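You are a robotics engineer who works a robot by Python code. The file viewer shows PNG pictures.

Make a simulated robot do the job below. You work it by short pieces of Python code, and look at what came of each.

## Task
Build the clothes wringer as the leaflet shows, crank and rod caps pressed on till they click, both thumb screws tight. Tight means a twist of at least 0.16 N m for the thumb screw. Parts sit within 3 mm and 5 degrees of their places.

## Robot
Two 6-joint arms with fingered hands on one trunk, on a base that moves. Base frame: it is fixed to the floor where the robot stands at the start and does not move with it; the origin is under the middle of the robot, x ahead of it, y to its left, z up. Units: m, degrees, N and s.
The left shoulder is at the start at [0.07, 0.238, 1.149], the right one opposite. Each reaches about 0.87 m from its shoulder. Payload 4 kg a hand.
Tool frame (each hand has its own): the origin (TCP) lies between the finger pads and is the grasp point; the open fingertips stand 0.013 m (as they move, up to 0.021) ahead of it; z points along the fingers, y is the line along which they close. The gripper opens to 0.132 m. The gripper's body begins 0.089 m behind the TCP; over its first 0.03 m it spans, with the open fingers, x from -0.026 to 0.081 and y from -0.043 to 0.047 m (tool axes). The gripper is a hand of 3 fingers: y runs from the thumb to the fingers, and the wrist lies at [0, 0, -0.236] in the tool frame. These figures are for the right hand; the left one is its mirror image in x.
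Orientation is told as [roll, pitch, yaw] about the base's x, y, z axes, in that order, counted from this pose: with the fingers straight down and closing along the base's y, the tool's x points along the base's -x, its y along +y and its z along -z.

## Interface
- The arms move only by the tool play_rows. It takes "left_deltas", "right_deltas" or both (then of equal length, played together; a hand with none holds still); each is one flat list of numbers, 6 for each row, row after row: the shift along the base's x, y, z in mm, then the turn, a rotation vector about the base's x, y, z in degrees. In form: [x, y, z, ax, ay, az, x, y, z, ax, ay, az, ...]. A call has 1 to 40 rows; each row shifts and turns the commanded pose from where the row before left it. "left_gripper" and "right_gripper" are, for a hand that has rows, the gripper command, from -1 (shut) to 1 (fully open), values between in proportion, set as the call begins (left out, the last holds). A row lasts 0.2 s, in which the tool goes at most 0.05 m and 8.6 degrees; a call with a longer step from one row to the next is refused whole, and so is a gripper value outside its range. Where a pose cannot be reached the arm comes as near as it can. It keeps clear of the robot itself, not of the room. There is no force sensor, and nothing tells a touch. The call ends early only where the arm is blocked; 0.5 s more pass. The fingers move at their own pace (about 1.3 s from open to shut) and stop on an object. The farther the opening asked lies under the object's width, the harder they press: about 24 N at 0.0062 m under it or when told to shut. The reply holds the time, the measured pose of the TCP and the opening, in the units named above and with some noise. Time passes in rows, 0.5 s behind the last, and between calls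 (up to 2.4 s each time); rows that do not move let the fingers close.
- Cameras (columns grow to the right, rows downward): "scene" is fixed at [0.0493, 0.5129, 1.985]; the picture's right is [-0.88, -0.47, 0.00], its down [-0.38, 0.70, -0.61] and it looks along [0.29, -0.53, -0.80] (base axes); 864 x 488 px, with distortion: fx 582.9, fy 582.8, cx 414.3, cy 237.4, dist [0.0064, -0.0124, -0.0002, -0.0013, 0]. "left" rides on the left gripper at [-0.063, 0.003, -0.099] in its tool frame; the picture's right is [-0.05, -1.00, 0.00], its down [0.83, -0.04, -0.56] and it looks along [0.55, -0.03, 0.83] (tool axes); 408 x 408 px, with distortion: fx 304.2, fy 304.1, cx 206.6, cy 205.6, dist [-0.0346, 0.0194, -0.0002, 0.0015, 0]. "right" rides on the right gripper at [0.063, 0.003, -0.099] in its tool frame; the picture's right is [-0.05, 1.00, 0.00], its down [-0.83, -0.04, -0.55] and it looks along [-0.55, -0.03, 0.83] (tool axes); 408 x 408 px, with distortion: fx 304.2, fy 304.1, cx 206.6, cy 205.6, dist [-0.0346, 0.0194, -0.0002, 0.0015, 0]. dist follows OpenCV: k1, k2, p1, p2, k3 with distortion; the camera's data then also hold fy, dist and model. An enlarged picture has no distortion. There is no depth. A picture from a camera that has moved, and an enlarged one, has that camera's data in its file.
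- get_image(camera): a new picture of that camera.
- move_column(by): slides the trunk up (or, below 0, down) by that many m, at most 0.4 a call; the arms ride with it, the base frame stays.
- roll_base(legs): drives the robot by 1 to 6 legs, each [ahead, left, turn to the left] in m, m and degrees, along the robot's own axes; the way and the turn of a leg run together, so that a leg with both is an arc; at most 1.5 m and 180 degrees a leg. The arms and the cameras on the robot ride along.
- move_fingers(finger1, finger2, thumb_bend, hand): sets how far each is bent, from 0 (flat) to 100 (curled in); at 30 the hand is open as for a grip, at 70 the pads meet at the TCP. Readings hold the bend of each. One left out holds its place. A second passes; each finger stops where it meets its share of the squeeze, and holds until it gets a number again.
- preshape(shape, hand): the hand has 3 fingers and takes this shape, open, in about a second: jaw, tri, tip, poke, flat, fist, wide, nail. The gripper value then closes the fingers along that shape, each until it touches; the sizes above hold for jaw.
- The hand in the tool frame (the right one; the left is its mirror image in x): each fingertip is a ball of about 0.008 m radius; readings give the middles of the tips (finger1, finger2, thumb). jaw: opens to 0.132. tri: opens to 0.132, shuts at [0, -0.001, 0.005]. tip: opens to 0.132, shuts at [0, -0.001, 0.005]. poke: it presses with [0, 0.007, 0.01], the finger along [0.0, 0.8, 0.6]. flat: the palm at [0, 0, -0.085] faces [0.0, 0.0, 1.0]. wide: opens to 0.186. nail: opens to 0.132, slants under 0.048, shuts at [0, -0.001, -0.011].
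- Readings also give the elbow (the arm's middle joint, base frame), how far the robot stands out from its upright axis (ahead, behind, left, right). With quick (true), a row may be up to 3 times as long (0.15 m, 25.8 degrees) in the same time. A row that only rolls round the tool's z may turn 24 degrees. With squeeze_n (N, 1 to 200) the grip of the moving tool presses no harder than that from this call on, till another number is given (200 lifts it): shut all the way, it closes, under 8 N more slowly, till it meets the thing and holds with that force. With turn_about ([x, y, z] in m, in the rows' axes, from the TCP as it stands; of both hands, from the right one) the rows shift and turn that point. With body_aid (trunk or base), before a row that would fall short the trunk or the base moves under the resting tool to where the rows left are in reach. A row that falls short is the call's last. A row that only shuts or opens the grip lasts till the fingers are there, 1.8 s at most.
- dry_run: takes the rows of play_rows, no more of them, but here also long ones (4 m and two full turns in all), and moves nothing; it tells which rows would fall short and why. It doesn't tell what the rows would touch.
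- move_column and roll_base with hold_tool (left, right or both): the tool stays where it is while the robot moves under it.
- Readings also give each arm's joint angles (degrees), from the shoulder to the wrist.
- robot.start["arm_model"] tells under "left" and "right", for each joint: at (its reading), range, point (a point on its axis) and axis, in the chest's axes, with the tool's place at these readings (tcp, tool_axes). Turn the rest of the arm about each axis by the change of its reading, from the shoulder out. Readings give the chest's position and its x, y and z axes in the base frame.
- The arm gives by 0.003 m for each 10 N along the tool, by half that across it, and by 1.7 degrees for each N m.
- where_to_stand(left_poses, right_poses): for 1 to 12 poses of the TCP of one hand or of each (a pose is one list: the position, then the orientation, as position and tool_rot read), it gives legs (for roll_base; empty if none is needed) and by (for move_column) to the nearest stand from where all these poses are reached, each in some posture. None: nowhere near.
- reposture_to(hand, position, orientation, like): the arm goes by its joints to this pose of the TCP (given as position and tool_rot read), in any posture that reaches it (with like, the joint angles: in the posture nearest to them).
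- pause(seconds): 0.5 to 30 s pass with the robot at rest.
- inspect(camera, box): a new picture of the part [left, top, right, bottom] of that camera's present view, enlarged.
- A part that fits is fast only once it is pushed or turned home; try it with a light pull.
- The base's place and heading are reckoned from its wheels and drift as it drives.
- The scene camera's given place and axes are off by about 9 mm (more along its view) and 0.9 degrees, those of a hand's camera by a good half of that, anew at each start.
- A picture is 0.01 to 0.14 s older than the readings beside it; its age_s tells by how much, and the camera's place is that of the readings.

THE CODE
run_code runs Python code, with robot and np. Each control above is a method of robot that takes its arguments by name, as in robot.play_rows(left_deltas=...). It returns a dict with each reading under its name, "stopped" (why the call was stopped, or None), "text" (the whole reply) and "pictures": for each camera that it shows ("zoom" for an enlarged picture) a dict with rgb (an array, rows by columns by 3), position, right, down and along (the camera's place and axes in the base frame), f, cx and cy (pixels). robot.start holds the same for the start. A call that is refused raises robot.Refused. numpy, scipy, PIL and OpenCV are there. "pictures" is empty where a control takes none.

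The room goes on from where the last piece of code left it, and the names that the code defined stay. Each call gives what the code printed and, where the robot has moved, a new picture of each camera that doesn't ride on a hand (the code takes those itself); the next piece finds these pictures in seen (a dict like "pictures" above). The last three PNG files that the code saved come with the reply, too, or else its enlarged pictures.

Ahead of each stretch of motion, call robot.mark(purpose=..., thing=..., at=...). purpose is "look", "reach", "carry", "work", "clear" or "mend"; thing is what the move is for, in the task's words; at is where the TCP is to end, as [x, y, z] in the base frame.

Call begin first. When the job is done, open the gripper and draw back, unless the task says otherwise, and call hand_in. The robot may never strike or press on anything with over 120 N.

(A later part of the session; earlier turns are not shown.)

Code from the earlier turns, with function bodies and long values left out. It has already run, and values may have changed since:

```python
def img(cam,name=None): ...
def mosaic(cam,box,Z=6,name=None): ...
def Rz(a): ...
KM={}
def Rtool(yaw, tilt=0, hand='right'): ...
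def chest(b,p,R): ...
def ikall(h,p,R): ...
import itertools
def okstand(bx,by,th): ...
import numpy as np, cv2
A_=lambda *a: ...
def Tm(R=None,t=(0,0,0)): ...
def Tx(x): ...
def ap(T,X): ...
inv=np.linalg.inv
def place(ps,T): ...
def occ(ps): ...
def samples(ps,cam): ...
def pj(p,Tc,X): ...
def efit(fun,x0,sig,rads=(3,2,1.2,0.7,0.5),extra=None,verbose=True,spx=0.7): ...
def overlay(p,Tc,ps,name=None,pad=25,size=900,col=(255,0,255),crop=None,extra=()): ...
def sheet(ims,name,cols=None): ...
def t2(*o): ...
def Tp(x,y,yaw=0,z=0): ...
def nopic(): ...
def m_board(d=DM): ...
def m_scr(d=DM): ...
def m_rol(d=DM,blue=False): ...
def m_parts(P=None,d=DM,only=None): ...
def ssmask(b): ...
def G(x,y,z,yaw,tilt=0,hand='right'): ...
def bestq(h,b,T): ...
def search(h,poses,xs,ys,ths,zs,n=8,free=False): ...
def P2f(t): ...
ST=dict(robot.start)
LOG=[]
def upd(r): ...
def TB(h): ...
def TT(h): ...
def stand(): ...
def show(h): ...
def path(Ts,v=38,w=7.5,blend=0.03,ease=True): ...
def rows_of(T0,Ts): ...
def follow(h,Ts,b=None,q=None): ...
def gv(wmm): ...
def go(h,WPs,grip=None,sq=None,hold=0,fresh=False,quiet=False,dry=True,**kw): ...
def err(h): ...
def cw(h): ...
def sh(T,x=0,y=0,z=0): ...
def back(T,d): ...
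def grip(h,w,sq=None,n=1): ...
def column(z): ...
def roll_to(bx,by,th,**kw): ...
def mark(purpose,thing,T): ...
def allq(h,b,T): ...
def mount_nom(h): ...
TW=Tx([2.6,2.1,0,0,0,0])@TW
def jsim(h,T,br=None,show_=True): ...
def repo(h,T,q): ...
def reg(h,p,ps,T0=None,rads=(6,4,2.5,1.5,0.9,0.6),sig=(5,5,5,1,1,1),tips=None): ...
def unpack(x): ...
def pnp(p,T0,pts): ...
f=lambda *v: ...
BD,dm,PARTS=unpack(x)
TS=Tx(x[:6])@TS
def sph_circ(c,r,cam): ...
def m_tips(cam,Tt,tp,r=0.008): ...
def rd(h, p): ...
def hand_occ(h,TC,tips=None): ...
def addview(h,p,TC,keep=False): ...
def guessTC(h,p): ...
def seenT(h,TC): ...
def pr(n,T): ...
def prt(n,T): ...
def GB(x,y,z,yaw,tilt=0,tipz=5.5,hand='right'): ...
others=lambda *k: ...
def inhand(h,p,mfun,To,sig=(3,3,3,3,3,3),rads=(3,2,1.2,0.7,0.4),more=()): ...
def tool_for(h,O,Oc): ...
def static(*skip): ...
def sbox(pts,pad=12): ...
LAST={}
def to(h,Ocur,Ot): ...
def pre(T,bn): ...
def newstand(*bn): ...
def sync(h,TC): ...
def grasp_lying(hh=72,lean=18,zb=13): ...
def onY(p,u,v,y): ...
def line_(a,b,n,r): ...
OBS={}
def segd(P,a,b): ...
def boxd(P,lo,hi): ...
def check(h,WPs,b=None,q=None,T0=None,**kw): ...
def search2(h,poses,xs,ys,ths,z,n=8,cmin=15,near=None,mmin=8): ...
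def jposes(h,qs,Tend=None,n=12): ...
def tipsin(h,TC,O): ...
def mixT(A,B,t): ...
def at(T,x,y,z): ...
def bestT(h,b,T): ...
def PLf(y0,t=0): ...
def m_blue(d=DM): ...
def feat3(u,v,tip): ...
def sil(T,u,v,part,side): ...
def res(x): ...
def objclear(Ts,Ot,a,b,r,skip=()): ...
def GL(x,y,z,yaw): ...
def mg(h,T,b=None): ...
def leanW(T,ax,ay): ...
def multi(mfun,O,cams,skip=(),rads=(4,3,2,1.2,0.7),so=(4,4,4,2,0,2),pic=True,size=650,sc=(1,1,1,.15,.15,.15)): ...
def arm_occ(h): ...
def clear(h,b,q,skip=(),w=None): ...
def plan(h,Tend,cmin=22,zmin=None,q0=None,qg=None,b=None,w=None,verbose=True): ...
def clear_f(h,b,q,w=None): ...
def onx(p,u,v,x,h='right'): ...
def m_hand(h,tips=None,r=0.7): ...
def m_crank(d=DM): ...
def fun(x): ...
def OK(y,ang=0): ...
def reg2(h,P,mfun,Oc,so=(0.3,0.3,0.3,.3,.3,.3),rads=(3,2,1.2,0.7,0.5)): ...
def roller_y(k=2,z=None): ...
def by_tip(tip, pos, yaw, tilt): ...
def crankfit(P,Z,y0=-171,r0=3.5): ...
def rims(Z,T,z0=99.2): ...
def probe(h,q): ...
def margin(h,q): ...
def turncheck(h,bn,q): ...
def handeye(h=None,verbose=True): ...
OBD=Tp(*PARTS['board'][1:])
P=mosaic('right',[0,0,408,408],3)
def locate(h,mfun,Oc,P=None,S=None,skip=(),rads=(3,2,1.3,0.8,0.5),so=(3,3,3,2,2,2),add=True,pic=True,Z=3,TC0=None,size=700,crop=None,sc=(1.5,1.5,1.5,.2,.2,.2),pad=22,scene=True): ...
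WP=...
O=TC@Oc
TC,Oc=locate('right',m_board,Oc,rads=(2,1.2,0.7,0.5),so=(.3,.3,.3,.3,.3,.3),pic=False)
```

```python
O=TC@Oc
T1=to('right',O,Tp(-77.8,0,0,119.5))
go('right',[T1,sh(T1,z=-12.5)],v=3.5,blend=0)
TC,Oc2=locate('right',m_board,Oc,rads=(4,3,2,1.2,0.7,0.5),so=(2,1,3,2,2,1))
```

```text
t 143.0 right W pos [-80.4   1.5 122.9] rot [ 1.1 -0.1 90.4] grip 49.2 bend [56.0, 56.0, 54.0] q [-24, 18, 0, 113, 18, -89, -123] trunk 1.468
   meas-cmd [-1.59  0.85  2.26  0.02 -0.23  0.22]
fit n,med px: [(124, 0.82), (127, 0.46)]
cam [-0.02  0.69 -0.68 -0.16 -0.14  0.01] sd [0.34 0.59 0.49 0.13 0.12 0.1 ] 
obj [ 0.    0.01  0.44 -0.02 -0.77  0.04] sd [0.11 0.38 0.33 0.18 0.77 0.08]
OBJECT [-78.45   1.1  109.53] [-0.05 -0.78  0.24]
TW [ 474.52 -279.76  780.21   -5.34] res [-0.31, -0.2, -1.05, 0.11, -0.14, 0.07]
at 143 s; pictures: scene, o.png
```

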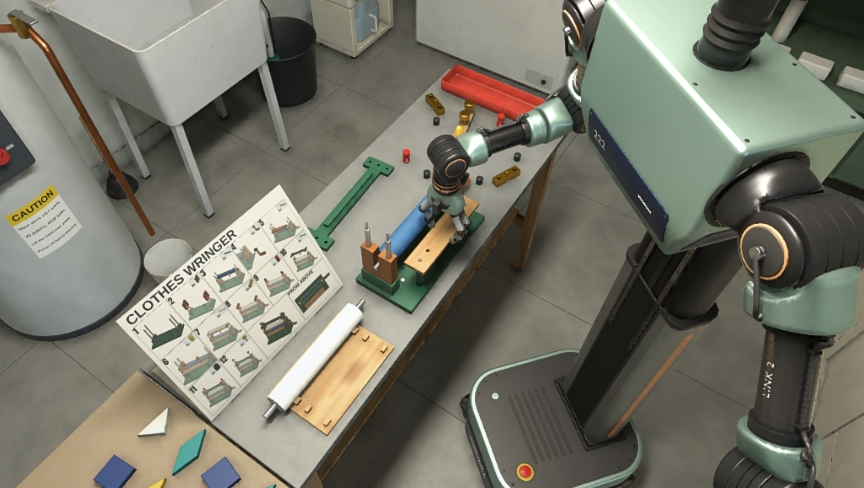

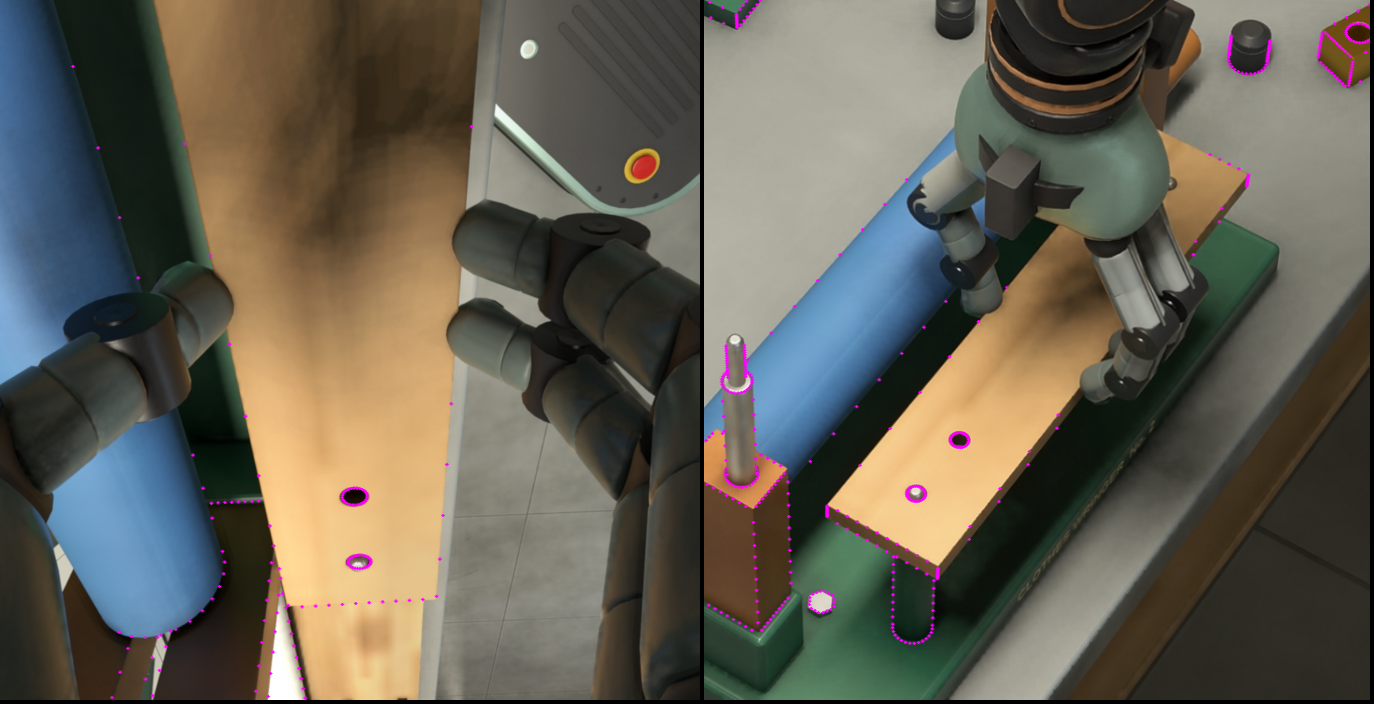

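```python
import inspect as _i
import os
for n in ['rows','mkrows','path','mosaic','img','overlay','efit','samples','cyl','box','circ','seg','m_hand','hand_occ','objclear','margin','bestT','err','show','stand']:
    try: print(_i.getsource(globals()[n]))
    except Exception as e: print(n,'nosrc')
p=img('scene','s.png')
```

```text
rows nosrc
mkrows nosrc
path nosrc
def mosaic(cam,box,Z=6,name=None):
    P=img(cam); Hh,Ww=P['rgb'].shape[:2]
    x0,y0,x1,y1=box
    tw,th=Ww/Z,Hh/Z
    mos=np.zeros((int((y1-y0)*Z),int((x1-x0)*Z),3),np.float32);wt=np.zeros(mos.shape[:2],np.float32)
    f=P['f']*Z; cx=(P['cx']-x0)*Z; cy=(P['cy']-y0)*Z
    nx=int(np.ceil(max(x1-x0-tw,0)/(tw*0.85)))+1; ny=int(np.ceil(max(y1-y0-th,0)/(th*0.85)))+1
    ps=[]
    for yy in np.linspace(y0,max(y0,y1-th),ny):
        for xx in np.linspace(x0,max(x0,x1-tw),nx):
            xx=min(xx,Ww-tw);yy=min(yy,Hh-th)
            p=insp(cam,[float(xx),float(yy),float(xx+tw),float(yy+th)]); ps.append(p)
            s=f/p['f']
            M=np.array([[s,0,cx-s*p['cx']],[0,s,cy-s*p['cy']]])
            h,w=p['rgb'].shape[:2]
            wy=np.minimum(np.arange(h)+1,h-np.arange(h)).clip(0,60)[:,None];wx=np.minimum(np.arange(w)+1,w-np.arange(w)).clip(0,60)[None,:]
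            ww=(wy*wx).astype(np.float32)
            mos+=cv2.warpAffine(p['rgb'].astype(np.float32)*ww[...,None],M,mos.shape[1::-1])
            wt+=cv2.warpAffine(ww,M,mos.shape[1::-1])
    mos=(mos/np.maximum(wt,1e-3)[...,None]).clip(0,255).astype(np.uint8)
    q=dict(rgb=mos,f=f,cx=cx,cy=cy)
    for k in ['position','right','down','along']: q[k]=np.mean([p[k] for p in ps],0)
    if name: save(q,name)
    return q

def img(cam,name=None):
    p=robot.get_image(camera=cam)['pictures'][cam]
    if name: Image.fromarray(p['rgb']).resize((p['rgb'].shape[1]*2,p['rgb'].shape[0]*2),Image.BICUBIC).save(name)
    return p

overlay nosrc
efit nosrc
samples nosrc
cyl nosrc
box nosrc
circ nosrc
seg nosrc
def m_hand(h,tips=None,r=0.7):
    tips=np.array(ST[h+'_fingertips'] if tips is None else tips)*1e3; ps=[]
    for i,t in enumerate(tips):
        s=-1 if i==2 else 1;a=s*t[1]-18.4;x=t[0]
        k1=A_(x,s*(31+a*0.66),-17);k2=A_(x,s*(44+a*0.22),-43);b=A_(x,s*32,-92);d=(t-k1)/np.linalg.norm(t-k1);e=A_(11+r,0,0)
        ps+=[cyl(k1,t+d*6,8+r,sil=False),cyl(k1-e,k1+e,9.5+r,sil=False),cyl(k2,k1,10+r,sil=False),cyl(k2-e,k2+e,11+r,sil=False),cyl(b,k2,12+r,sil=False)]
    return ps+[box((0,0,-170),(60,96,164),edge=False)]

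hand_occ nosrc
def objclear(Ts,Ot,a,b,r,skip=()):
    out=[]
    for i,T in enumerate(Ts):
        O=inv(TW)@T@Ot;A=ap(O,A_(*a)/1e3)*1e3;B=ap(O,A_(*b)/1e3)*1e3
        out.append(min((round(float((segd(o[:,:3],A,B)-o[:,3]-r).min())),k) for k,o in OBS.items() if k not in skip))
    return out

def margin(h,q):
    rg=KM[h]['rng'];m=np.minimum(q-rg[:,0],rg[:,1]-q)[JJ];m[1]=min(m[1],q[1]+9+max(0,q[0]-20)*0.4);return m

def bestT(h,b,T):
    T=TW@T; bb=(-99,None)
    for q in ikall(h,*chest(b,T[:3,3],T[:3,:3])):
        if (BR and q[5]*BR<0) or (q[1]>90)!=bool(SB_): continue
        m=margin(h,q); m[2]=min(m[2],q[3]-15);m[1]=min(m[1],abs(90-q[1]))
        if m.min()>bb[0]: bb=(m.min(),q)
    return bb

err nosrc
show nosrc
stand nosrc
at 143 s; pictures: s.png
```

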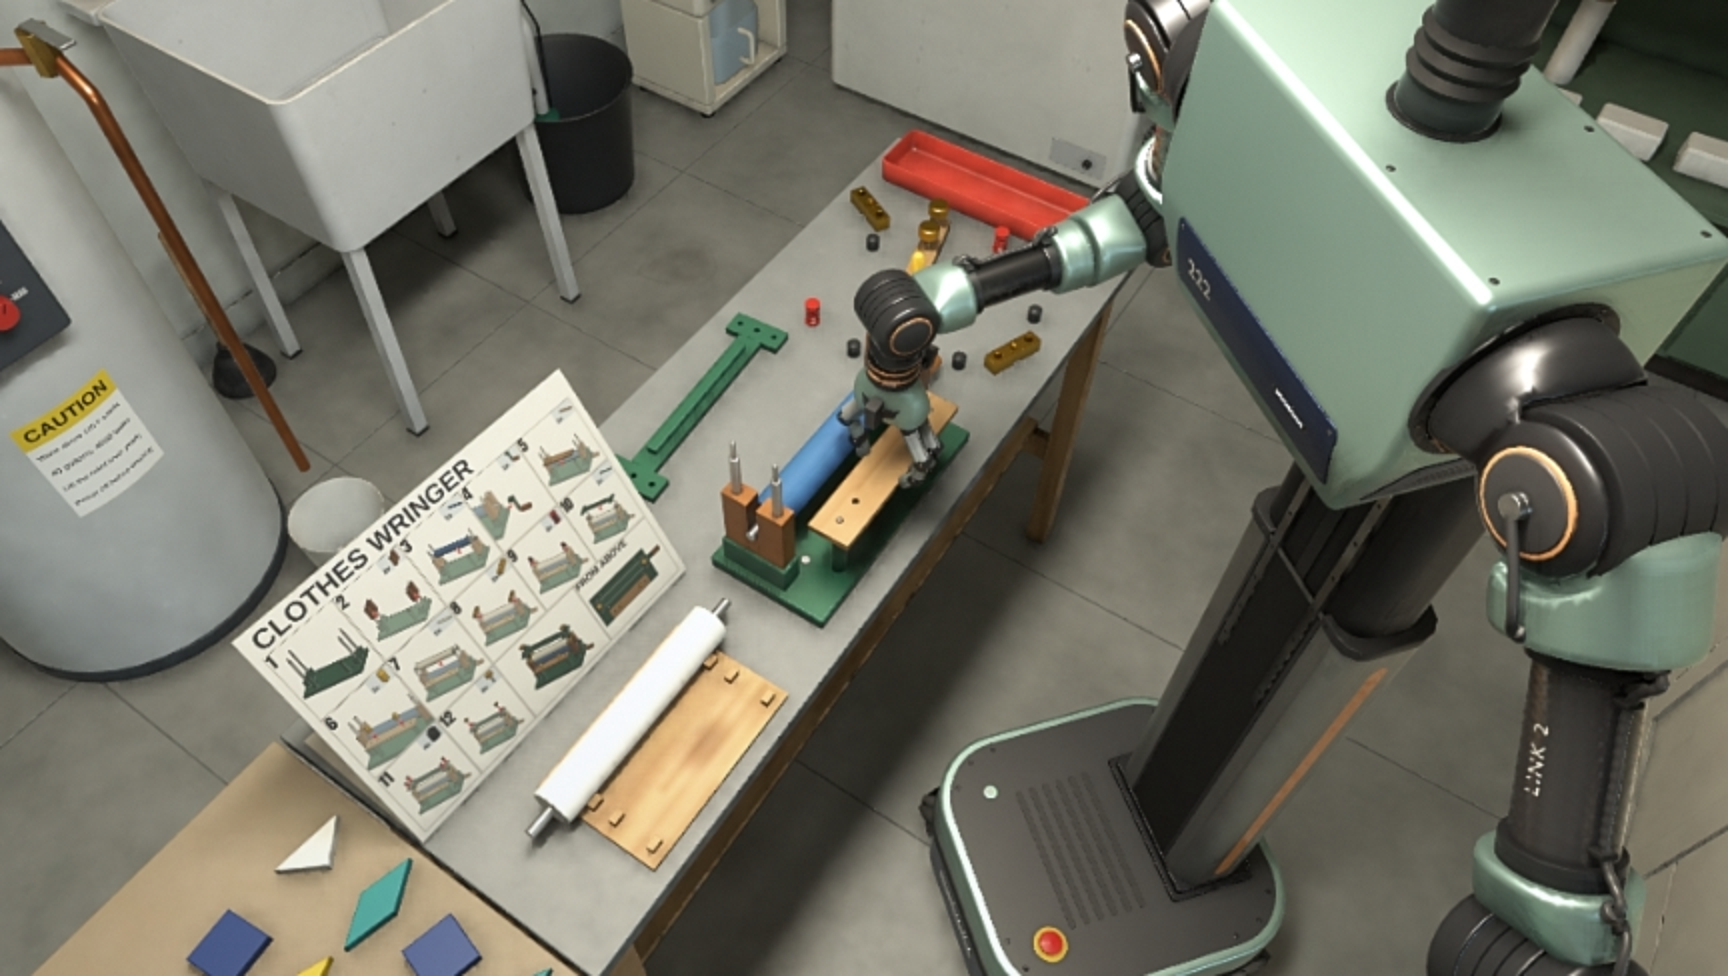

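```python
h='right'
show(h);print(np.round(err(h),2))
T=sh(cw(h),z=-3.0)
mark('work','wooden board',T)
go(h,[T],v=2,hold=1)
P=mosaic('right',[0,0,408,408],3,'r.png')
S=mosaic('scene',sbox(np.array([[-110,-130,100],[-50,130,120],[-110,130,100],[-50,-130,120]])/1e3,12),6,'s.png')
```

```text
t 143.0 right W pos [-80.3   1.6 122.9] rot [ 1.1 -0.1 90.3] grip 49.2 bend [56.0, 56.0, 54.0] q [-24, 18, 0, 113, 18, -89, -123] trunk 1.468
[-1.58  0.86  2.26  0.02 -0.23  0.22]
t 143.8 right W pos [-80.1   0.5 123.3] rot [ 1.1 -0.1 90.3] grip 48.9 bend [56.0, 56.0, 54.0] q [-24, 19, 0, 113, 18, -88, -123] trunk 1.468
   meas-cmd [-1.38 -0.23  5.66  0.02 -0.23  0.22]
at 144 s; pictures: scene, r.png, s.png
```

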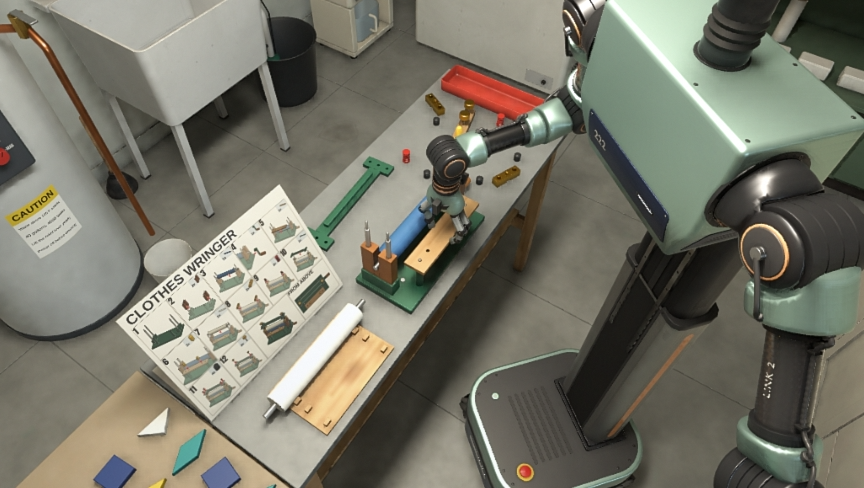

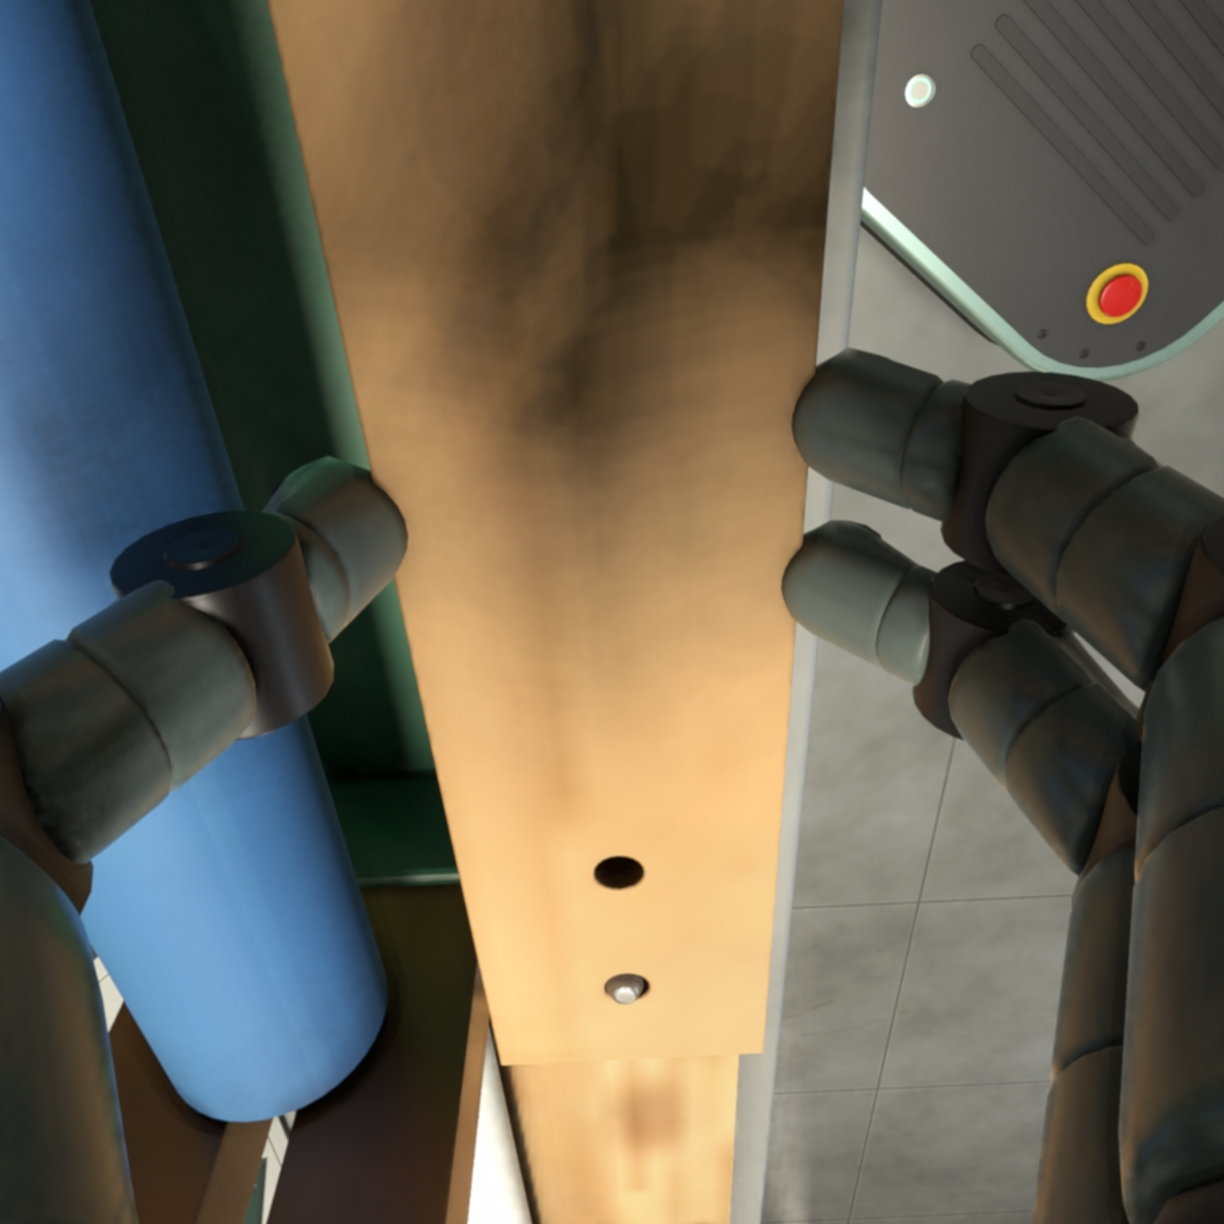

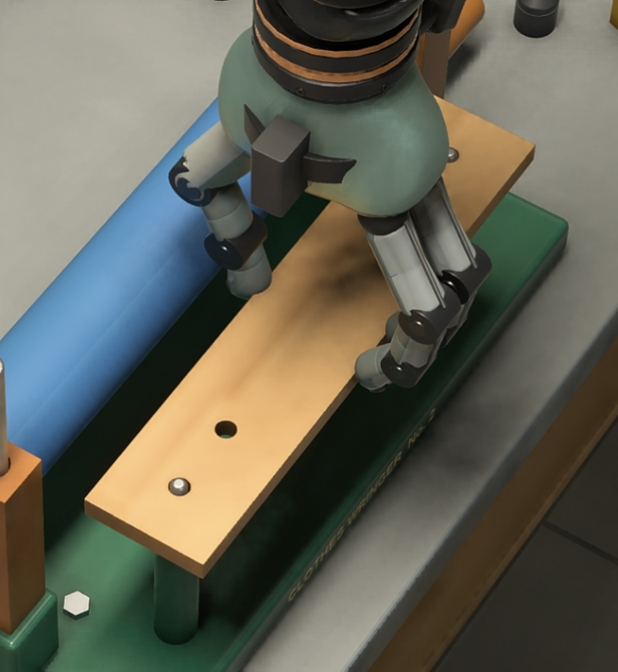

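```python
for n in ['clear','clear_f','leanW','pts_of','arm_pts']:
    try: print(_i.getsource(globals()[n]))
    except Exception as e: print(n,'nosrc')
x1,y1=PARTS['peg1'][1:3];x2,y2=PARTS['peg2'][1:3]
for yaw in (90,80,70,60):
    print('yaw',yaw,[ (round(bestT(h,stand(),T)[0]),np.round(bestT(h,stand(),T)[1]).astype(int).tolist()) for T in (G(x1,y1,45,yaw),G(x2,y2,45,yaw),G(x1,y1,120,yaw),G(-78,-67.5,146,yaw),G(-78,67.5,146,yaw))])
check(h,[G(-80,0,190,90),G(-105,-150,200,85),G(-60,-270,170,80),G(x1,y1,120,80)])
check(h,[G(-80,0,190,90),G(-40,-80,280,85),G(20,-200,280,80),G(x1,y1,120,80)])
print({k:v.shape for k,v in OBS.items()});print(OBS['roller'][:3],OBS['posts'][:3])
```

```text
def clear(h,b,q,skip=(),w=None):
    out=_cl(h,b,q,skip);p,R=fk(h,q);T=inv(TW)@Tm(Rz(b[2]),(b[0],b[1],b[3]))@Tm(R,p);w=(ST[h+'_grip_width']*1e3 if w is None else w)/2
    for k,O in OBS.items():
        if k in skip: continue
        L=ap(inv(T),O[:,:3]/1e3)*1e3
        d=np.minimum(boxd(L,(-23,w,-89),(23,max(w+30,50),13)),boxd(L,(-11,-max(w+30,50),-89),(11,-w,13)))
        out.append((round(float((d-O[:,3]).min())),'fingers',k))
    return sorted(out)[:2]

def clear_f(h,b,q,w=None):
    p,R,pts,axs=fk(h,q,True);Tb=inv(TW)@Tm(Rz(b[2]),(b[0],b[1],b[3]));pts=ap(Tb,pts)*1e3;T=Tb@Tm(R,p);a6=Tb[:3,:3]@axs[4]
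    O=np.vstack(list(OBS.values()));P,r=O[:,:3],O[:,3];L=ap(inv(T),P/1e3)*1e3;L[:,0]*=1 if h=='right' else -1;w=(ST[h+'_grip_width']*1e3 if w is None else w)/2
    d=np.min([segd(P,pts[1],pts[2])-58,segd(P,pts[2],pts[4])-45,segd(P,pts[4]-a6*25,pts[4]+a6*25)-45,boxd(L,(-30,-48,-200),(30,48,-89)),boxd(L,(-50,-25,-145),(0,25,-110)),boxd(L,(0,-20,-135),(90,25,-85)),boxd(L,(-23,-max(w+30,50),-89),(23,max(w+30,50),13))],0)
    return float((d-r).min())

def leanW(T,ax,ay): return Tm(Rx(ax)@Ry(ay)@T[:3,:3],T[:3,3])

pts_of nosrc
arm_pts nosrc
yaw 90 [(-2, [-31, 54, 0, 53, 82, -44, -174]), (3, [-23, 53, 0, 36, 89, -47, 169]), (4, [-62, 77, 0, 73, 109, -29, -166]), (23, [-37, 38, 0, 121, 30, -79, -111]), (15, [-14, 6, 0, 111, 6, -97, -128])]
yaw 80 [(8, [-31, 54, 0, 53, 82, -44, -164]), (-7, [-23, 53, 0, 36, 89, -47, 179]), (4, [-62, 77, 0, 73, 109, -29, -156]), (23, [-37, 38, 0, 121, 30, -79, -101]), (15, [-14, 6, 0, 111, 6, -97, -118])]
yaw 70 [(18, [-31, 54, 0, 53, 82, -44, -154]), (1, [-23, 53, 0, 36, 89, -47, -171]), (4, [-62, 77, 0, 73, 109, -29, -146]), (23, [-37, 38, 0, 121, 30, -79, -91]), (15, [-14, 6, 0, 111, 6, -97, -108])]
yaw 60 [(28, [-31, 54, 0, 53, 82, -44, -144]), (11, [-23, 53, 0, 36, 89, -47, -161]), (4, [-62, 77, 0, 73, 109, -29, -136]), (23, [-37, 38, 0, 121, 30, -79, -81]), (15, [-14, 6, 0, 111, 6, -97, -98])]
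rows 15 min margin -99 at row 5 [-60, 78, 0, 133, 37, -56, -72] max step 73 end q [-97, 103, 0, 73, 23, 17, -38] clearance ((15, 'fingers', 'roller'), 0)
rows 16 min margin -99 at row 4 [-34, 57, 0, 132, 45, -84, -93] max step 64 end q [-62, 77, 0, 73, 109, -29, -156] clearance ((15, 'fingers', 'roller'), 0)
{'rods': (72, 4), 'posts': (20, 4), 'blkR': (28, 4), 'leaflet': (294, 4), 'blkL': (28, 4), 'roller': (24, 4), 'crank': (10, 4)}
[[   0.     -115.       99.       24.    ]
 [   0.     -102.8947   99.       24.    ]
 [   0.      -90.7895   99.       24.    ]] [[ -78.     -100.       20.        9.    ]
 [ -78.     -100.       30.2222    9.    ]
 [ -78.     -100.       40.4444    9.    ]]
at 144 s; pictures: none, as the robot has not moved
```

```python
def mg_noq7(h,fx,fy,z,trunk,tilt=None):
    b=(0,0,0,trunk);R=Rtool(0,0,h);best=(-99,None)
    for q in ikall(h,*chest(b,A_(fx,fy,0.7802+z/1e3),R)):
        if q[5]>0 or q[1]>90: continue
        m=margin(h,q);m[2]=min(m[2],q[3]-15);m[1]=min(m[1],abs(90-q[1]));m=m[:5]
        if m.min()>best[0]: best=(m.min(),q)
    return best
print(KM['right']['rng'].tolist())
ys=np.arange(0.15,-0.75,-0.05)
for z in (30,150,290):
    print('z',z,'trunk 1.468');print('     '+' '.join('%4.0f'%(y*100) for y in ys))
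    for fx in np.arange(0.7,0.1,-0.05):
        print('%4.0f '%(fx*100)+' '.join('%4.0f'%m if m>-50 else '   .' for m in [mg_noq7(h,fx,y,z,1.468)[0] for y in ys]))
b=stand();Cb=inv(Tm(Rz(b[2]),(b[0],b[1],0)))@TW
for k,v in PARTS.items(): print(k,np.round(ap(Cb,A_(v[1],v[2],0)/1e3)[:2]*100))
for p in [(-78,-67),(-78,67),(0,-150),(0,150)]: print(p,np.round(ap(Cb,A_(*p,0)/1e3)[:2]*100))
```

```text
[[-66.0, 170.0], [-23.0, 147.0], [0.0, 0.0], [2.0, 144.0], [-164.0, 164.0], [-115.0, 115.0], [-172.0, 172.0]]
z 30 trunk 1.468
       15   10    5   -0   -5  -10  -15  -20  -25  -30  -35  -40  -45  -50  -55  -60  -65  -70
  70    .    .    .    .    .    .    .    .    .    .    .    .    .    .    .    .    .    .
  65    .    .    .    .    .    .    .    .    .    .    .    .    .    .    .    .    .    .
  60    .    .    .    .    .    .    .    .    .    .    .    .    .    .    .    .    .    .
  55    .    .    .    .    .    .    .    .    .    .    .    .    .    .    .    .    .    .
  50    .    .    .    .   -4   -2    1    6   11   16   22   19    .    .    .    .    .    .
  45    .    .  -10  -15  -11   -7   -1    5   10   16   22   27   31   18    .    .    .    .
  40    .  -22  -22  -18  -14   -9   -3    4   11   17   24   29   34   37   23    .    .    .
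  35    .  -28  -25  -22  -17  -11   -4    3   11   18   25   32   37   42   38   21    .    .
  30  -33  -32  -29  -25  -20  -13   -6    3   11   19   27   35   41   45   48   35   10    .
  25  -36  -35  -33  -28  -23  -16   -7    2   11   21   29   37   41   43   46   43   26    .
  20  -39  -38  -36  -32  -25  -18   -9    1   11   22   31   32   32   33   36   41   34    .
  15  -42  -41  -38  -34  -27  -19  -10    1   12   22   24   23   23   24   26   31   38   14
z 150 trunk 1.468
       15   10    5   -0   -5  -10  -15  -20  -25  -30  -35  -40  -45  -50  -55  -60  -65  -70
  70    .    .    .    .    .    .    .    .    .    .    .    .    .    .    .    .    .    .
  65    .    .    .    .    .    .    .    .    .    .    .    .    .    .    .    .    .    .
  60    .    .    .    .    .    5    8   13   18   23   22   11    .    .    .    .    .    .
  55    .    .   -7   -9   -7   -3    1    7   13   19   25   29   32   18    .    .    .    .
  50    .  -19  -21  -19  -15   -9   -3    4   11   18   22   25   28   31   29    .    .    .
  45  -29  -31  -28  -24  -19  -13   -5    3   11   18   20   23   27   30   33   32    2    .
  40  -38  -37  -35  -30  -24  -17   -8    1   11   17   20   24   28   32   35   38   31    .
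  35  -45  -45  -42  -38  -31  -22  -11   -0   12   18   23   28   33   38   37   36   36   24
  30    .    .    .  -47  -39  -28  -15   -2   12   21   27   34   38   31   27   26   28   31
  25    .    .    .    .  -48  -35  -20   -4   13   21   24   28   25   17   12   13   18   24
  20    .    .    .    .    .  -43  -25   -6   14   17   19   16    4    .    .    .    .   15
  15    .    .    .    .    .    .  -29   -8   12   13   10    0    .    .    .    .    .    .
z 290 trunk 1.468
       15   10    5   -0   -5  -10  -15  -20  -25  -30  -35  -40  -45  -50  -55  -60  -65  -70
  70    .    .    .    .    .    .    .    .    .    .    .    .    .    .    .    .    .    .
  65    .    .    .    .    5    9   13   16   16   17   19   19    .    .    .    .    .    .
  60    .    .   -6   -6   -3    1    6    7    7    8    9   12   15   20    3    .    .    .
  55    .  -18  -18  -16  -12   -7   -0    1    1    1    3    6    9   13   17   20    .    .
  50  -29  -31  -31  -27  -22  -15   -7   -4   -4   -3   -0    3    7   11   14   18   23    .
  45  -45  -44  -42  -37  -30  -22  -11   -7   -7   -5   -1    4   10   14   18   20   21   23
  40    .    .    .    .  -42  -31  -17   -8  -10   -6    1   10   18   26   22   22   25   26
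  35    .    .    .    .    .  -45  -26   -8  -10   -4    8   23    .    .    .    .    .   13
  30    .    .    .    .    .    .  -40  -12  -10    2   10    .    .    .    .    .    .    .
  25    .    .    .    .    .    .    .  -20   -7   -0    .    .    .    .    .    .    .    .
  20    .    .    .    .    .    .    .  -33   -9    .    .    .    .    .    .    .    .    .
  15    .    .    .    .    .    .    .    .  -14    .    .    .    .    .    .    .    .    .
pb1 [ 12. -87.]
pb2 [  2. -52.]
top [ 47. -56.]
spr1 [ 27. -67.]
spr2 [ -4. -74.]
cap1 [ 24. -59.]
cap2 [ 10. -53.]
cap3 [ 14. -80.]
peg1 [ 13. -67.]
peg2 [ 10. -71.]
scr1 [  7. -75.]
scr2 [  4. -79.]
white [ 63. -12.]
cap4 [ -4. -59.]
(-78, -67) [ 23. -35.]
(-78, 67) [ 34. -26.]
(0, -150) [ 22. -46.]
(0, 150) [ 45. -27.]
at 144 s; pictures: none, as the robot has not moved
```

```python
import time
from scipy.interpolate import RegularGridInterpolator as RGI
t0=time.time()
FX=np.arange(-0.15,0.76,0.03);FY=np.arange(-0.93,0.04,0.03);FZ=np.arange(-20,521,45.)
MM=np.array([[[max(mg_noq7('right',fx,fy,z,1.468)[0],-30) for z in FZ] for fy in FY] for fx in FX])
print(time.time()-t0)
MI=RGI((FX,FY,FZ),MM,bounds_error=False,fill_value=-30)
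print(KM['right'].keys())
```

```text
7.679230690002441
dict_keys(['ax', 'pt', 'at', 'rng', 'tcp', 'Rt'])
at 144 s; pictures: none, as the robot has not moved
```

```python
BX,BY,TH=np.meshgrid(np.arange(-0.25,0.141,0.02),np.arange(-1.0,0.2,0.02),np.arange(-20,91,5.),indexing='ij');BX,BY,TH=BX.ravel(),BY.ravel(),TH.ravel()
okk=np.array([okstand(*a) for a in zip(BX,BY,TH)]);BX,BY,TH=BX[okk],BY[okk],TH[okk];print(len(BX))
def mgs(x,y,z,tr):
    p=ap(TW,A_(x,y,0)/1e3);c,s=np.cos(np.radians(TH)),np.sin(np.radians(TH));dx,dy=p[0]-BX,p[1]-BY
    return MI(np.c_[c*dx+s*dy,-s*dx+c*dy,np.full(len(BX),z+(1.468-tr)*1e3)])
def job(name,pl,z0,z1,z2,tr,tr2=None):
    x,y=PARTS[name][1:3];tr2=tr2 or tr
    m=[mgs(x,y,z0,tr),mgs(x,y,z0+70,tr),mgs(*pl,z1,tr2),mgs(*pl,z2,tr2)]
    for t in (0.33,0.66): m.append(mgs(x+(pl[0]-x)*t,y+(pl[1]-y)*t,z0+70+(max(z1,270)-z0-70)*min(1,t*1.3),tr2))
    return np.min(m,0)
def top(m,n=4,near=None):
    sc=np.minimum(m,22)-(0 if near is None else 20*np.hypot(BX-near[0],BY-near[1])+0.08*abs(TH-near[2]))
    return [(round(m[i]),round(BX[i],2),round(BY[i],2),TH[i]) for i in np.argsort(-sc)[:n]]
JOBS={'peg1':(45,165,146),'peg2':(45,165,146),'pb1':(18,265,180),'pb2':(18,265,180),'spr1':(30,260,205),'spr2':(30,260,205),'cap1':(20,268,240),'cap2':(20,268,240),'cap3':(20,268,240),'cap4':(20,268,240),'scr1':(60,295,260),'scr2':(60,295,260)}
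for k,zz in JOBS.items():
    for pl in ([(-78,-67),(-78,67)] if 'peg' in k else [(0,-150),(0,150)]):
        print(k,pl,[(tr,[tuple(float(v) for v in t) for t in top(job(k,pl,*zz,tr),1)]) for tr in (1.49,1.45,1.41)])
```

```text
22548
peg1 (-78, -67) [(1.49, [(24.0, -0.07, -0.74, 80.0)]), (1.45, [(22.0, -0.15, -0.82, 85.0)]), (1.41, [(16.0, -0.21, -0.72, 75.0)])]
peg1 (-78, 67) [(1.49, [(22.0, -0.13, -0.58, 70.0)]), (1.45, [(17.0, -0.19, -0.6, 70.0)]), (1.41, [(12.0, -0.21, -0.5, 60.0)])]
peg2 (-78, -67) [(1.49, [(23.0, -0.09, -0.84, 85.0)]), (1.45, [(21.0, -0.17, -0.74, 75.0)]), (1.41, [(15.0, -0.19, -0.82, 80.0)])]
peg2 (-78, 67) [(1.49, [(19.0, -0.13, -0.62, 70.0)]), (1.45, [(14.0, -0.17, -0.58, 65.0)]), (1.41, [(10.0, -0.21, -0.6, 65.0)])]
pb1 (0, -150) [(1.49, [(1.0, 0.01, -0.68, 55.0)]), (1.45, [(0.0, -0.03, -0.74, 55.0)]), (1.41, [(3.0, -0.07, -0.88, 75.0)])]
pb1 (0, 150) [(1.49, [(10.0, 0.03, -0.6, 65.0)]), (1.45, [(4.0, 0.01, -0.58, 60.0)]), (1.41, [(-1.0, -0.03, -0.54, 55.0)])]
pb2 (0, -150) [(1.49, [(24.0, -0.15, -0.76, 80.0)]), (1.45, [(21.0, -0.17, -0.88, 90.0)]), (1.41, [(16.0, -0.17, -0.92, 90.0)])]
pb2 (0, 150) [(1.49, [(18.0, -0.19, -0.34, 50.0)]), (1.45, [(14.0, -0.23, -0.22, 40.0)]), (1.41, [(10.0, -0.25, -0.22, 40.0)])]
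spr1 (0, -150) [(1.49, [(19.0, -0.01, -0.62, 70.0)]), (1.45, [(15.0, -0.05, -0.5, 55.0)]), (1.41, [(13.0, -0.05, -0.32, 35.0)])]
spr1 (0, 150) [(1.49, [(17.0, -0.03, -0.62, 85.0)]), (1.45, [(16.0, -0.05, -0.64, 80.0)]), (1.41, [(13.0, -0.09, -0.64, 80.0)])]
spr2 (0, -150) [(1.49, [(21.0, -0.19, -0.8, 75.0)]), (1.45, [(18.0, -0.23, -0.78, 70.0)]), (1.41, [(14.0, -0.25, -0.76, 65.0)])]
spr2 (0, 150) [(1.49, [(11.0, -0.09, -0.46, 50.0)]), (1.45, [(4.0, -0.11, -0.38, 40.0)]), (1.41, [(1.0, -0.15, -0.38, 40.0)])]
cap1 (0, -150) [(1.49, [(23.0, -0.03, -0.72, 80.0)]), (1.45, [(21.0, -0.07, -0.3, 35.0)]), (1.41, [(18.0, -0.13, -0.34, 40.0)])]
cap1 (0, 150) [(1.49, [(22.0, -0.05, -0.68, 90.0)]), (1.45, [(18.0, -0.13, -0.6, 80.0)]), (1.41, [(14.0, -0.17, -0.56, 75.0)])]
cap2 (0, -150) [(1.49, [(22.0, -0.15, -0.84, 85.0)]), (1.45, [(23.0, -0.23, -0.8, 85.0)]), (1.41, [(20.0, -0.25, -0.86, 90.0)])]
cap2 (0, 150) [(1.49, [(21.0, -0.21, -0.42, 65.0)]), (1.45, [(18.0, -0.25, -0.34, 55.0)]), (1.41, [(12.0, -0.25, -0.38, 55.0)])]
cap3 (0, -150) [(1.49, [(10.0, -0.03, -0.74, 75.0)]), (1.45, [(9.0, -0.05, -0.92, 90.0)]), (1.41, [(11.0, -0.05, -1.0, 90.0)])]
cap3 (0, 150) [(1.49, [(16.0, -0.01, -0.6, 70.0)]), (1.45, [(10.0, -0.07, -0.6, 65.0)]), (1.41, [(5.0, -0.09, -0.54, 60.0)])]
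cap4 (0, -150) [(1.49, [(22.0, -0.23, -0.78, 75.0)]), (1.45, [(19.0, -0.15, -0.94, 90.0)]), (1.41, [(15.0, -0.23, -0.82, 75.0)])]
cap4 (0, 150) [(1.49, [(17.0, -0.19, -0.32, 45.0)]), (1.45, [(12.0, -0.21, -0.28, 40.0)]), (1.41, [(8.0, -0.25, -0.28, 40.0)])]
scr1 (0, -150) [(1.49, [(20.0, -0.11, -0.96, 90.0)]), (1.45, [(17.0, -0.15, -0.94, 85.0)]), (1.41, [(12.0, -0.17, -0.94, 85.0)])]
scr1 (0, 150) [(1.49, [(11.0, -0.11, -0.48, 55.0)]), (1.45, [(8.0, -0.15, -0.48, 55.0)]), (1.41, [(4.0, -0.17, -0.48, 55.0)])]
scr2 (0, -150) [(1.49, [(19.0, -0.07, -1.0, 90.0)]), (1.45, [(15.0, -0.17, -0.88, 75.0)]), (1.41, [(11.0, -0.19, -0.88, 75.0)])]
scr2 (0, 150) [(1.49, [(9.0, -0.09, -0.52, 55.0)]), (1.45, [(4.0, -0.11, -0.46, 50.0)]), (1.41, [(1.0, -0.15, -0.46, 50.0)])]
at 144 s; pictures: none, as the robot has not moved
```

```python
def fl(l): return [tuple(float(v) for v in t) for t in l]
for tr in (1.468,1.49):
    for a,b in ((-67,67),(67,-67)):
        m=np.minimum(job('peg1',(-78,a),*JOBS['peg1'],tr),job('peg2',(-78,b),*JOBS['peg2'],tr));print(tr,'pegs',a,b,fl(top(m,3)),'near',fl(top(m,3,near=(-0.05,-0.22,25))))
L_,R_=(0,150),(0,-150)
tr=1.49
J={(k,e):job(k,pl,*JOBS[k],tr) for k in JOBS if 'peg' not in k for e,pl in (('L',L_),('R',R_))}
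for pa,pb in (('L','R'),('R','L')):
    for sa,sb in (('L','R'),('R','L')):
        ks=[('pb1',pa),('pb2',pb),('spr1',sa),('spr2',sb)];m=np.min([J[k] for k in ks],0);i=np.argmax(m);print(ks,fl(top(m,2)),[round(J[k][i]) for k in ks])
for Ls in itertools.combinations(['cap1','cap2','cap3','cap4'],2):
    ks=[(c,'L' if c in Ls else 'R') for c in ['cap1','cap2','cap3','cap4']];m=np.min([J[k] for k in ks],0);i=np.argmax(m);print(ks,fl(top(m,2)),[round(J[k][i]) for k in ks])
for a,b in (('L','R'),('R','L')):
    ks=[('scr1',a),('scr2',b)];m=np.min([J[k] for k in ks],0);print(ks,fl(top(m,2)))
print('top',fl(top(job('top',(0,0),20,265,225,tr),3)),fl(top(job('top',(0,0),20,265,225,1.45),3)))
```

```text
1.468 pegs -67 67 [(13.0, -0.15, -0.6, 65.0), (13.0, -0.15, -0.54, 60.0), (12.0, -0.13, -0.6, 65.0)] near [(13.0, -0.15, -0.54, 60.0), (10.0, -0.11, -0.44, 50.0), (13.0, -0.15, -0.6, 65.0)]
1.468 pegs 67 -67 [(10.0, -0.15, -0.56, 60.0), (10.0, -0.15, -0.58, 60.0), (9.0, -0.15, -0.52, 55.0)] near [(7.0, -0.13, -0.46, 50.0), (6.0, -0.11, -0.4, 45.0), (10.0, -0.15, -0.56, 60.0)]
1.49 pegs -67 67 [(19.0, -0.13, -0.62, 70.0), (18.0, -0.13, -0.56, 65.0), (18.0, -0.11, -0.62, 70.0)] near [(18.0, -0.13, -0.56, 65.0), (17.0, -0.13, -0.52, 60.0), (19.0, -0.13, -0.62, 70.0)]
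1.49 pegs 67 -67 [(15.0, -0.13, -0.58, 65.0), (15.0, -0.11, -0.64, 70.0), (14.0, -0.13, -0.6, 65.0)] near [(12.0, -0.11, -0.48, 55.0), (15.0, -0.13, -0.58, 65.0), (13.0, -0.13, -0.54, 60.0)]
[('pb1', 'L'), ('pb2', 'R'), ('spr1', 'L'), ('spr2', 'R')] [(-7.0, 0.07, -0.58, 55.0), (-8.0, 0.07, -0.54, 50.0)] [-7, -1, -2, -5]
[('pb1', 'L'), ('pb2', 'R'), ('spr1', 'R'), ('spr2', 'L')] [(-5.0, 0.05, -0.54, 50.0), (-6.0, 0.07, -0.54, 50.0)] [-1, -1, 0, -5]
[('pb1', 'R'), ('pb2', 'L'), ('spr1', 'L'), ('spr2', 'R')] [(-9.0, 0.07, -0.58, 55.0), (-11.0, 0.05, -0.56, 50.0)] [-1, -9, -2, -5]
[('pb1', 'R'), ('pb2', 'L'), ('spr1', 'R'), ('spr2', 'L')] [(-8.0, 0.03, -0.54, 50.0), (-8.0, 0.05, -0.52, 50.0)] [-8, -7, 0, -4]
[('cap1', 'L'), ('cap2', 'L'), ('cap3', 'R'), ('cap4', 'R')] [(7.0, -0.01, -0.58, 60.0), (5.0, -0.01, -0.54, 55.0)] [7, 7, 7, 7]
[('cap1', 'L'), ('cap2', 'R'), ('cap3', 'L'), ('cap4', 'R')] [(7.0, -0.01, -0.58, 60.0), (6.0, 0.01, -0.64, 70.0)] [7, 7, 7, 7]
[('cap1', 'L'), ('cap2', 'R'), ('cap3', 'R'), ('cap4', 'L')] [(5.0, -0.01, -0.58, 60.0), (4.0, -0.01, -0.54, 55.0)] [7, 7, 7, 5]
[('cap1', 'R'), ('cap2', 'L'), ('cap3', 'L'), ('cap4', 'R')] [(7.0, -0.01, -0.58, 60.0), (6.0, 0.01, -0.64, 70.0)] [7, 7, 7, 7]
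[('cap1', 'R'), ('cap2', 'L'), ('cap3', 'R'), ('cap4', 'L')] [(5.0, -0.01, -0.58, 60.0), (4.0, -0.01, -0.54, 55.0)] [7, 7, 7, 5]
[('cap1', 'R'), ('cap2', 'R'), ('cap3', 'L'), ('cap4', 'L')] [(6.0, 0.01, -0.64, 70.0), (6.0, -0.01, -0.6, 65.0)] [12, 12, 6, 6]
[('scr1', 'L'), ('scr2', 'R')] [(0.0, -0.07, -0.44, 40.0), (0.0, -0.07, -0.48, 45.0)]
[('scr1', 'R'), ('scr2', 'L')] [(2.0, -0.05, -0.42, 40.0), (1.0, -0.07, -0.48, 45.0)]
top [(13.0, 0.05, -0.4, 65.0), (12.0, 0.07, -0.44, 70.0), (12.0, 0.05, -0.36, 60.0)] [(14.0, 0.03, -0.52, 75.0), (13.0, 0.01, -0.38, 60.0), (11.0, 0.03, -0.48, 70.0)]
at 144 s; pictures: none, as the robot has not moved
```

```python
p0=robot.start['pictures']['scene'];p1=img('scene')
TSb=TW@TS
def drawgrid(p):
    im=cv2.resize(p['rgb'],None,fx=2,fy=2,interpolation=cv2.INTER_CUBIC)
    for x in np.arange(-1,1.01,0.2):
        for y in np.arange(-1.6,0.61,0.2):
            u=pj(p,TSb,A_(x,y,0))[0]*2
            if 0<u[0]<1728 and 0<u[1]<976:
                cv2.circle(im,(int(u[0]),int(u[1])),3,(255,255,0),-1);cv2.putText(im,'%.1f,%.1f'%(x,y),(int(u[0])+3,int(u[1])),cv2.FONT_HERSHEY_SIMPLEX,0.38,(255,255,0),1)
    return im
sheet([drawgrid(p0)[:700,700:],drawgrid(p1)[:700,700:]],'o.png',cols=1)
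print(sorted({(round(l['robot x, y, heading'][0],2),round(l['robot x, y, heading'][1],2),round(l['robot x, y, heading'][2])) for l in LOG if 'robot x, y, heading' in l}))
```

```text
[(-0.1, -0.12, -28), (-0.05, -0.1, 5), (-0.02, -0.25, 45), (-0.01, -0.26, 26), (-0.01, -0.26, 27), (0.0, -0.0, 0), (0.02, -0.23, 10), (0.12, -0.09, 1), (0.13, -0.09, 1)]
at 144 s; pictures: o.png
```

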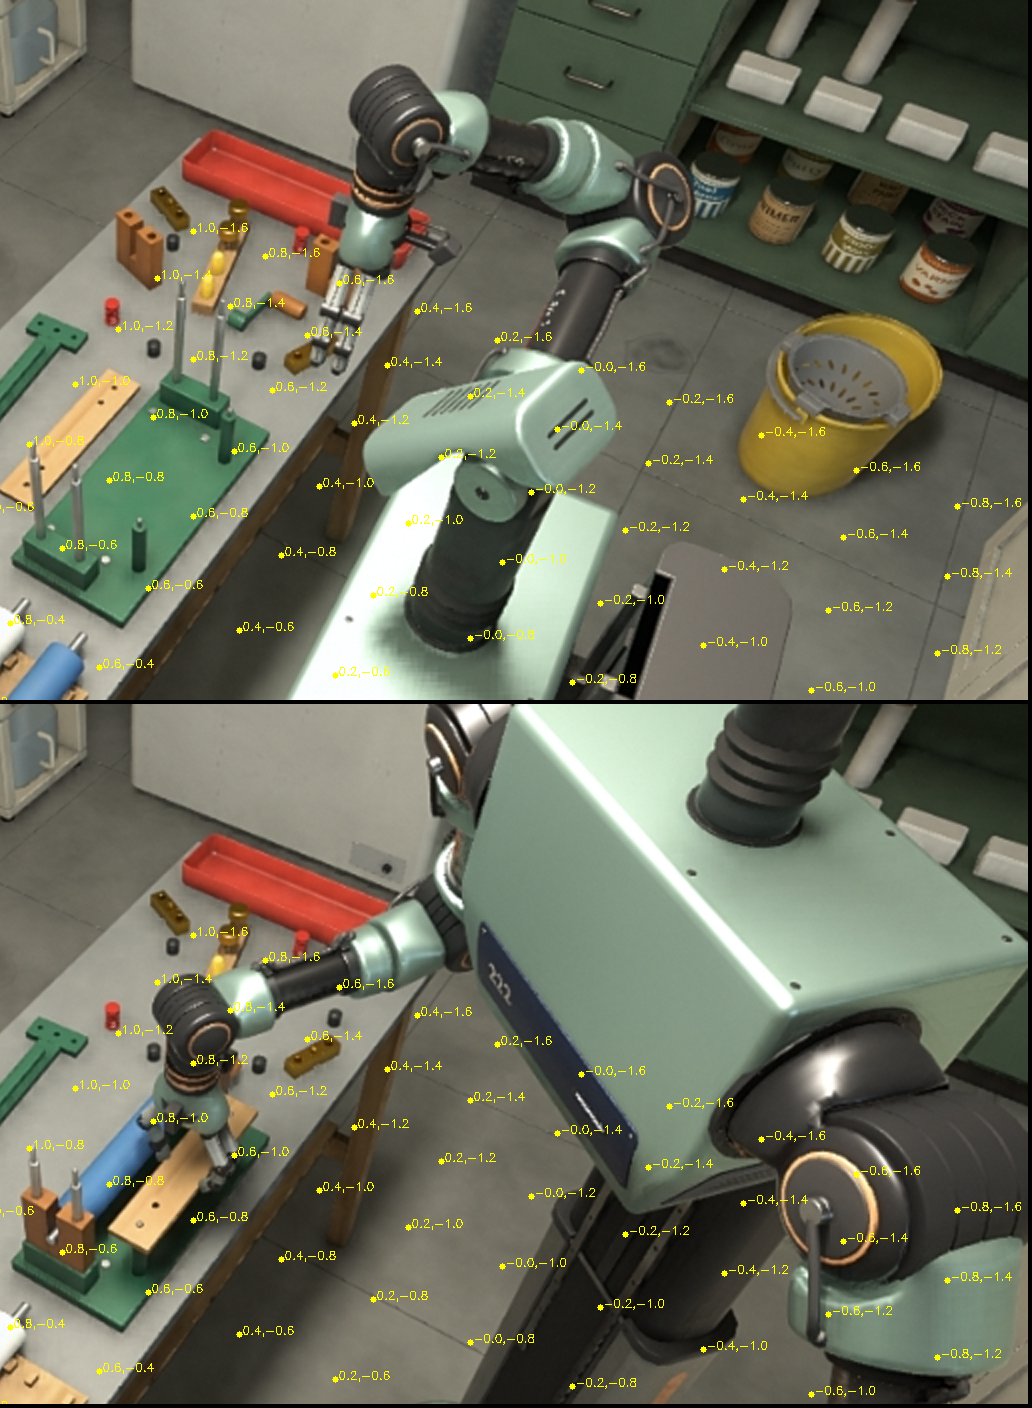

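```python
T0=TT(h);T1=G(-84,0,178,90)
mark('clear','wooden board',T1)
go(h,[sh(cw(h),x=-1,z=5.5)],grip=66,v=6,hold=1)
go(h,[sh(cw(h),z=20),T1],v=22)
P=mosaic('right',[0,0,408,408],3)
TC,Oc=locate(h,m_board,inv(guessTC(h,P))@Tp(-78.1,0,0,108.5),P=P,so=(2,2,2,1,1,1))
Ob=TC@Oc
```

```text
t 145.0 right W pos [-81.6   0.1 123.1] rot [ 1.3  0.  90.2] grip 65.3 bend [50.0, 50.0, 50.0] q [-24, 19, 0, 114, 18, -89, -123] trunk 1.469
   meas-cmd [-1.85 -0.67 -0.04 -0.08 -0.03  0.12]
t 146.4 right W pos [-85.6   0.1 178.4] rot [-0.2 -0.1 90. ] grip 65.4 bend [50.0, 50.0, 50.0] q [-26, 23, 0, 125, 20, -96, -117] trunk 1.469
   meas-cmd [-1.6   0.1   0.39  0.1  -0.2   0.04]
fit n,med px: [(272, 0.57), (137, 0.48)]
cam [ 0.06 -0.05  0.53  0.03 -0.11 -0.01] sd [0.3  0.53 0.37 0.11 0.08 0.08] 
obj [-1.12  0.09  0.54  0.01 -0.09  0.17] sd [0.14 0.29 0.41 0.17 0.58 0.08]
OBJECT [-78.93   0.24 108.56] [-0.03 -0.18  0.11]
TW [ 474.46 -279.78  780.22   -5.33] res [-0.15, -0.12, 0.46, 0.09, 0.03, 0.05]
at 146 s; pictures: scene, o.png
```

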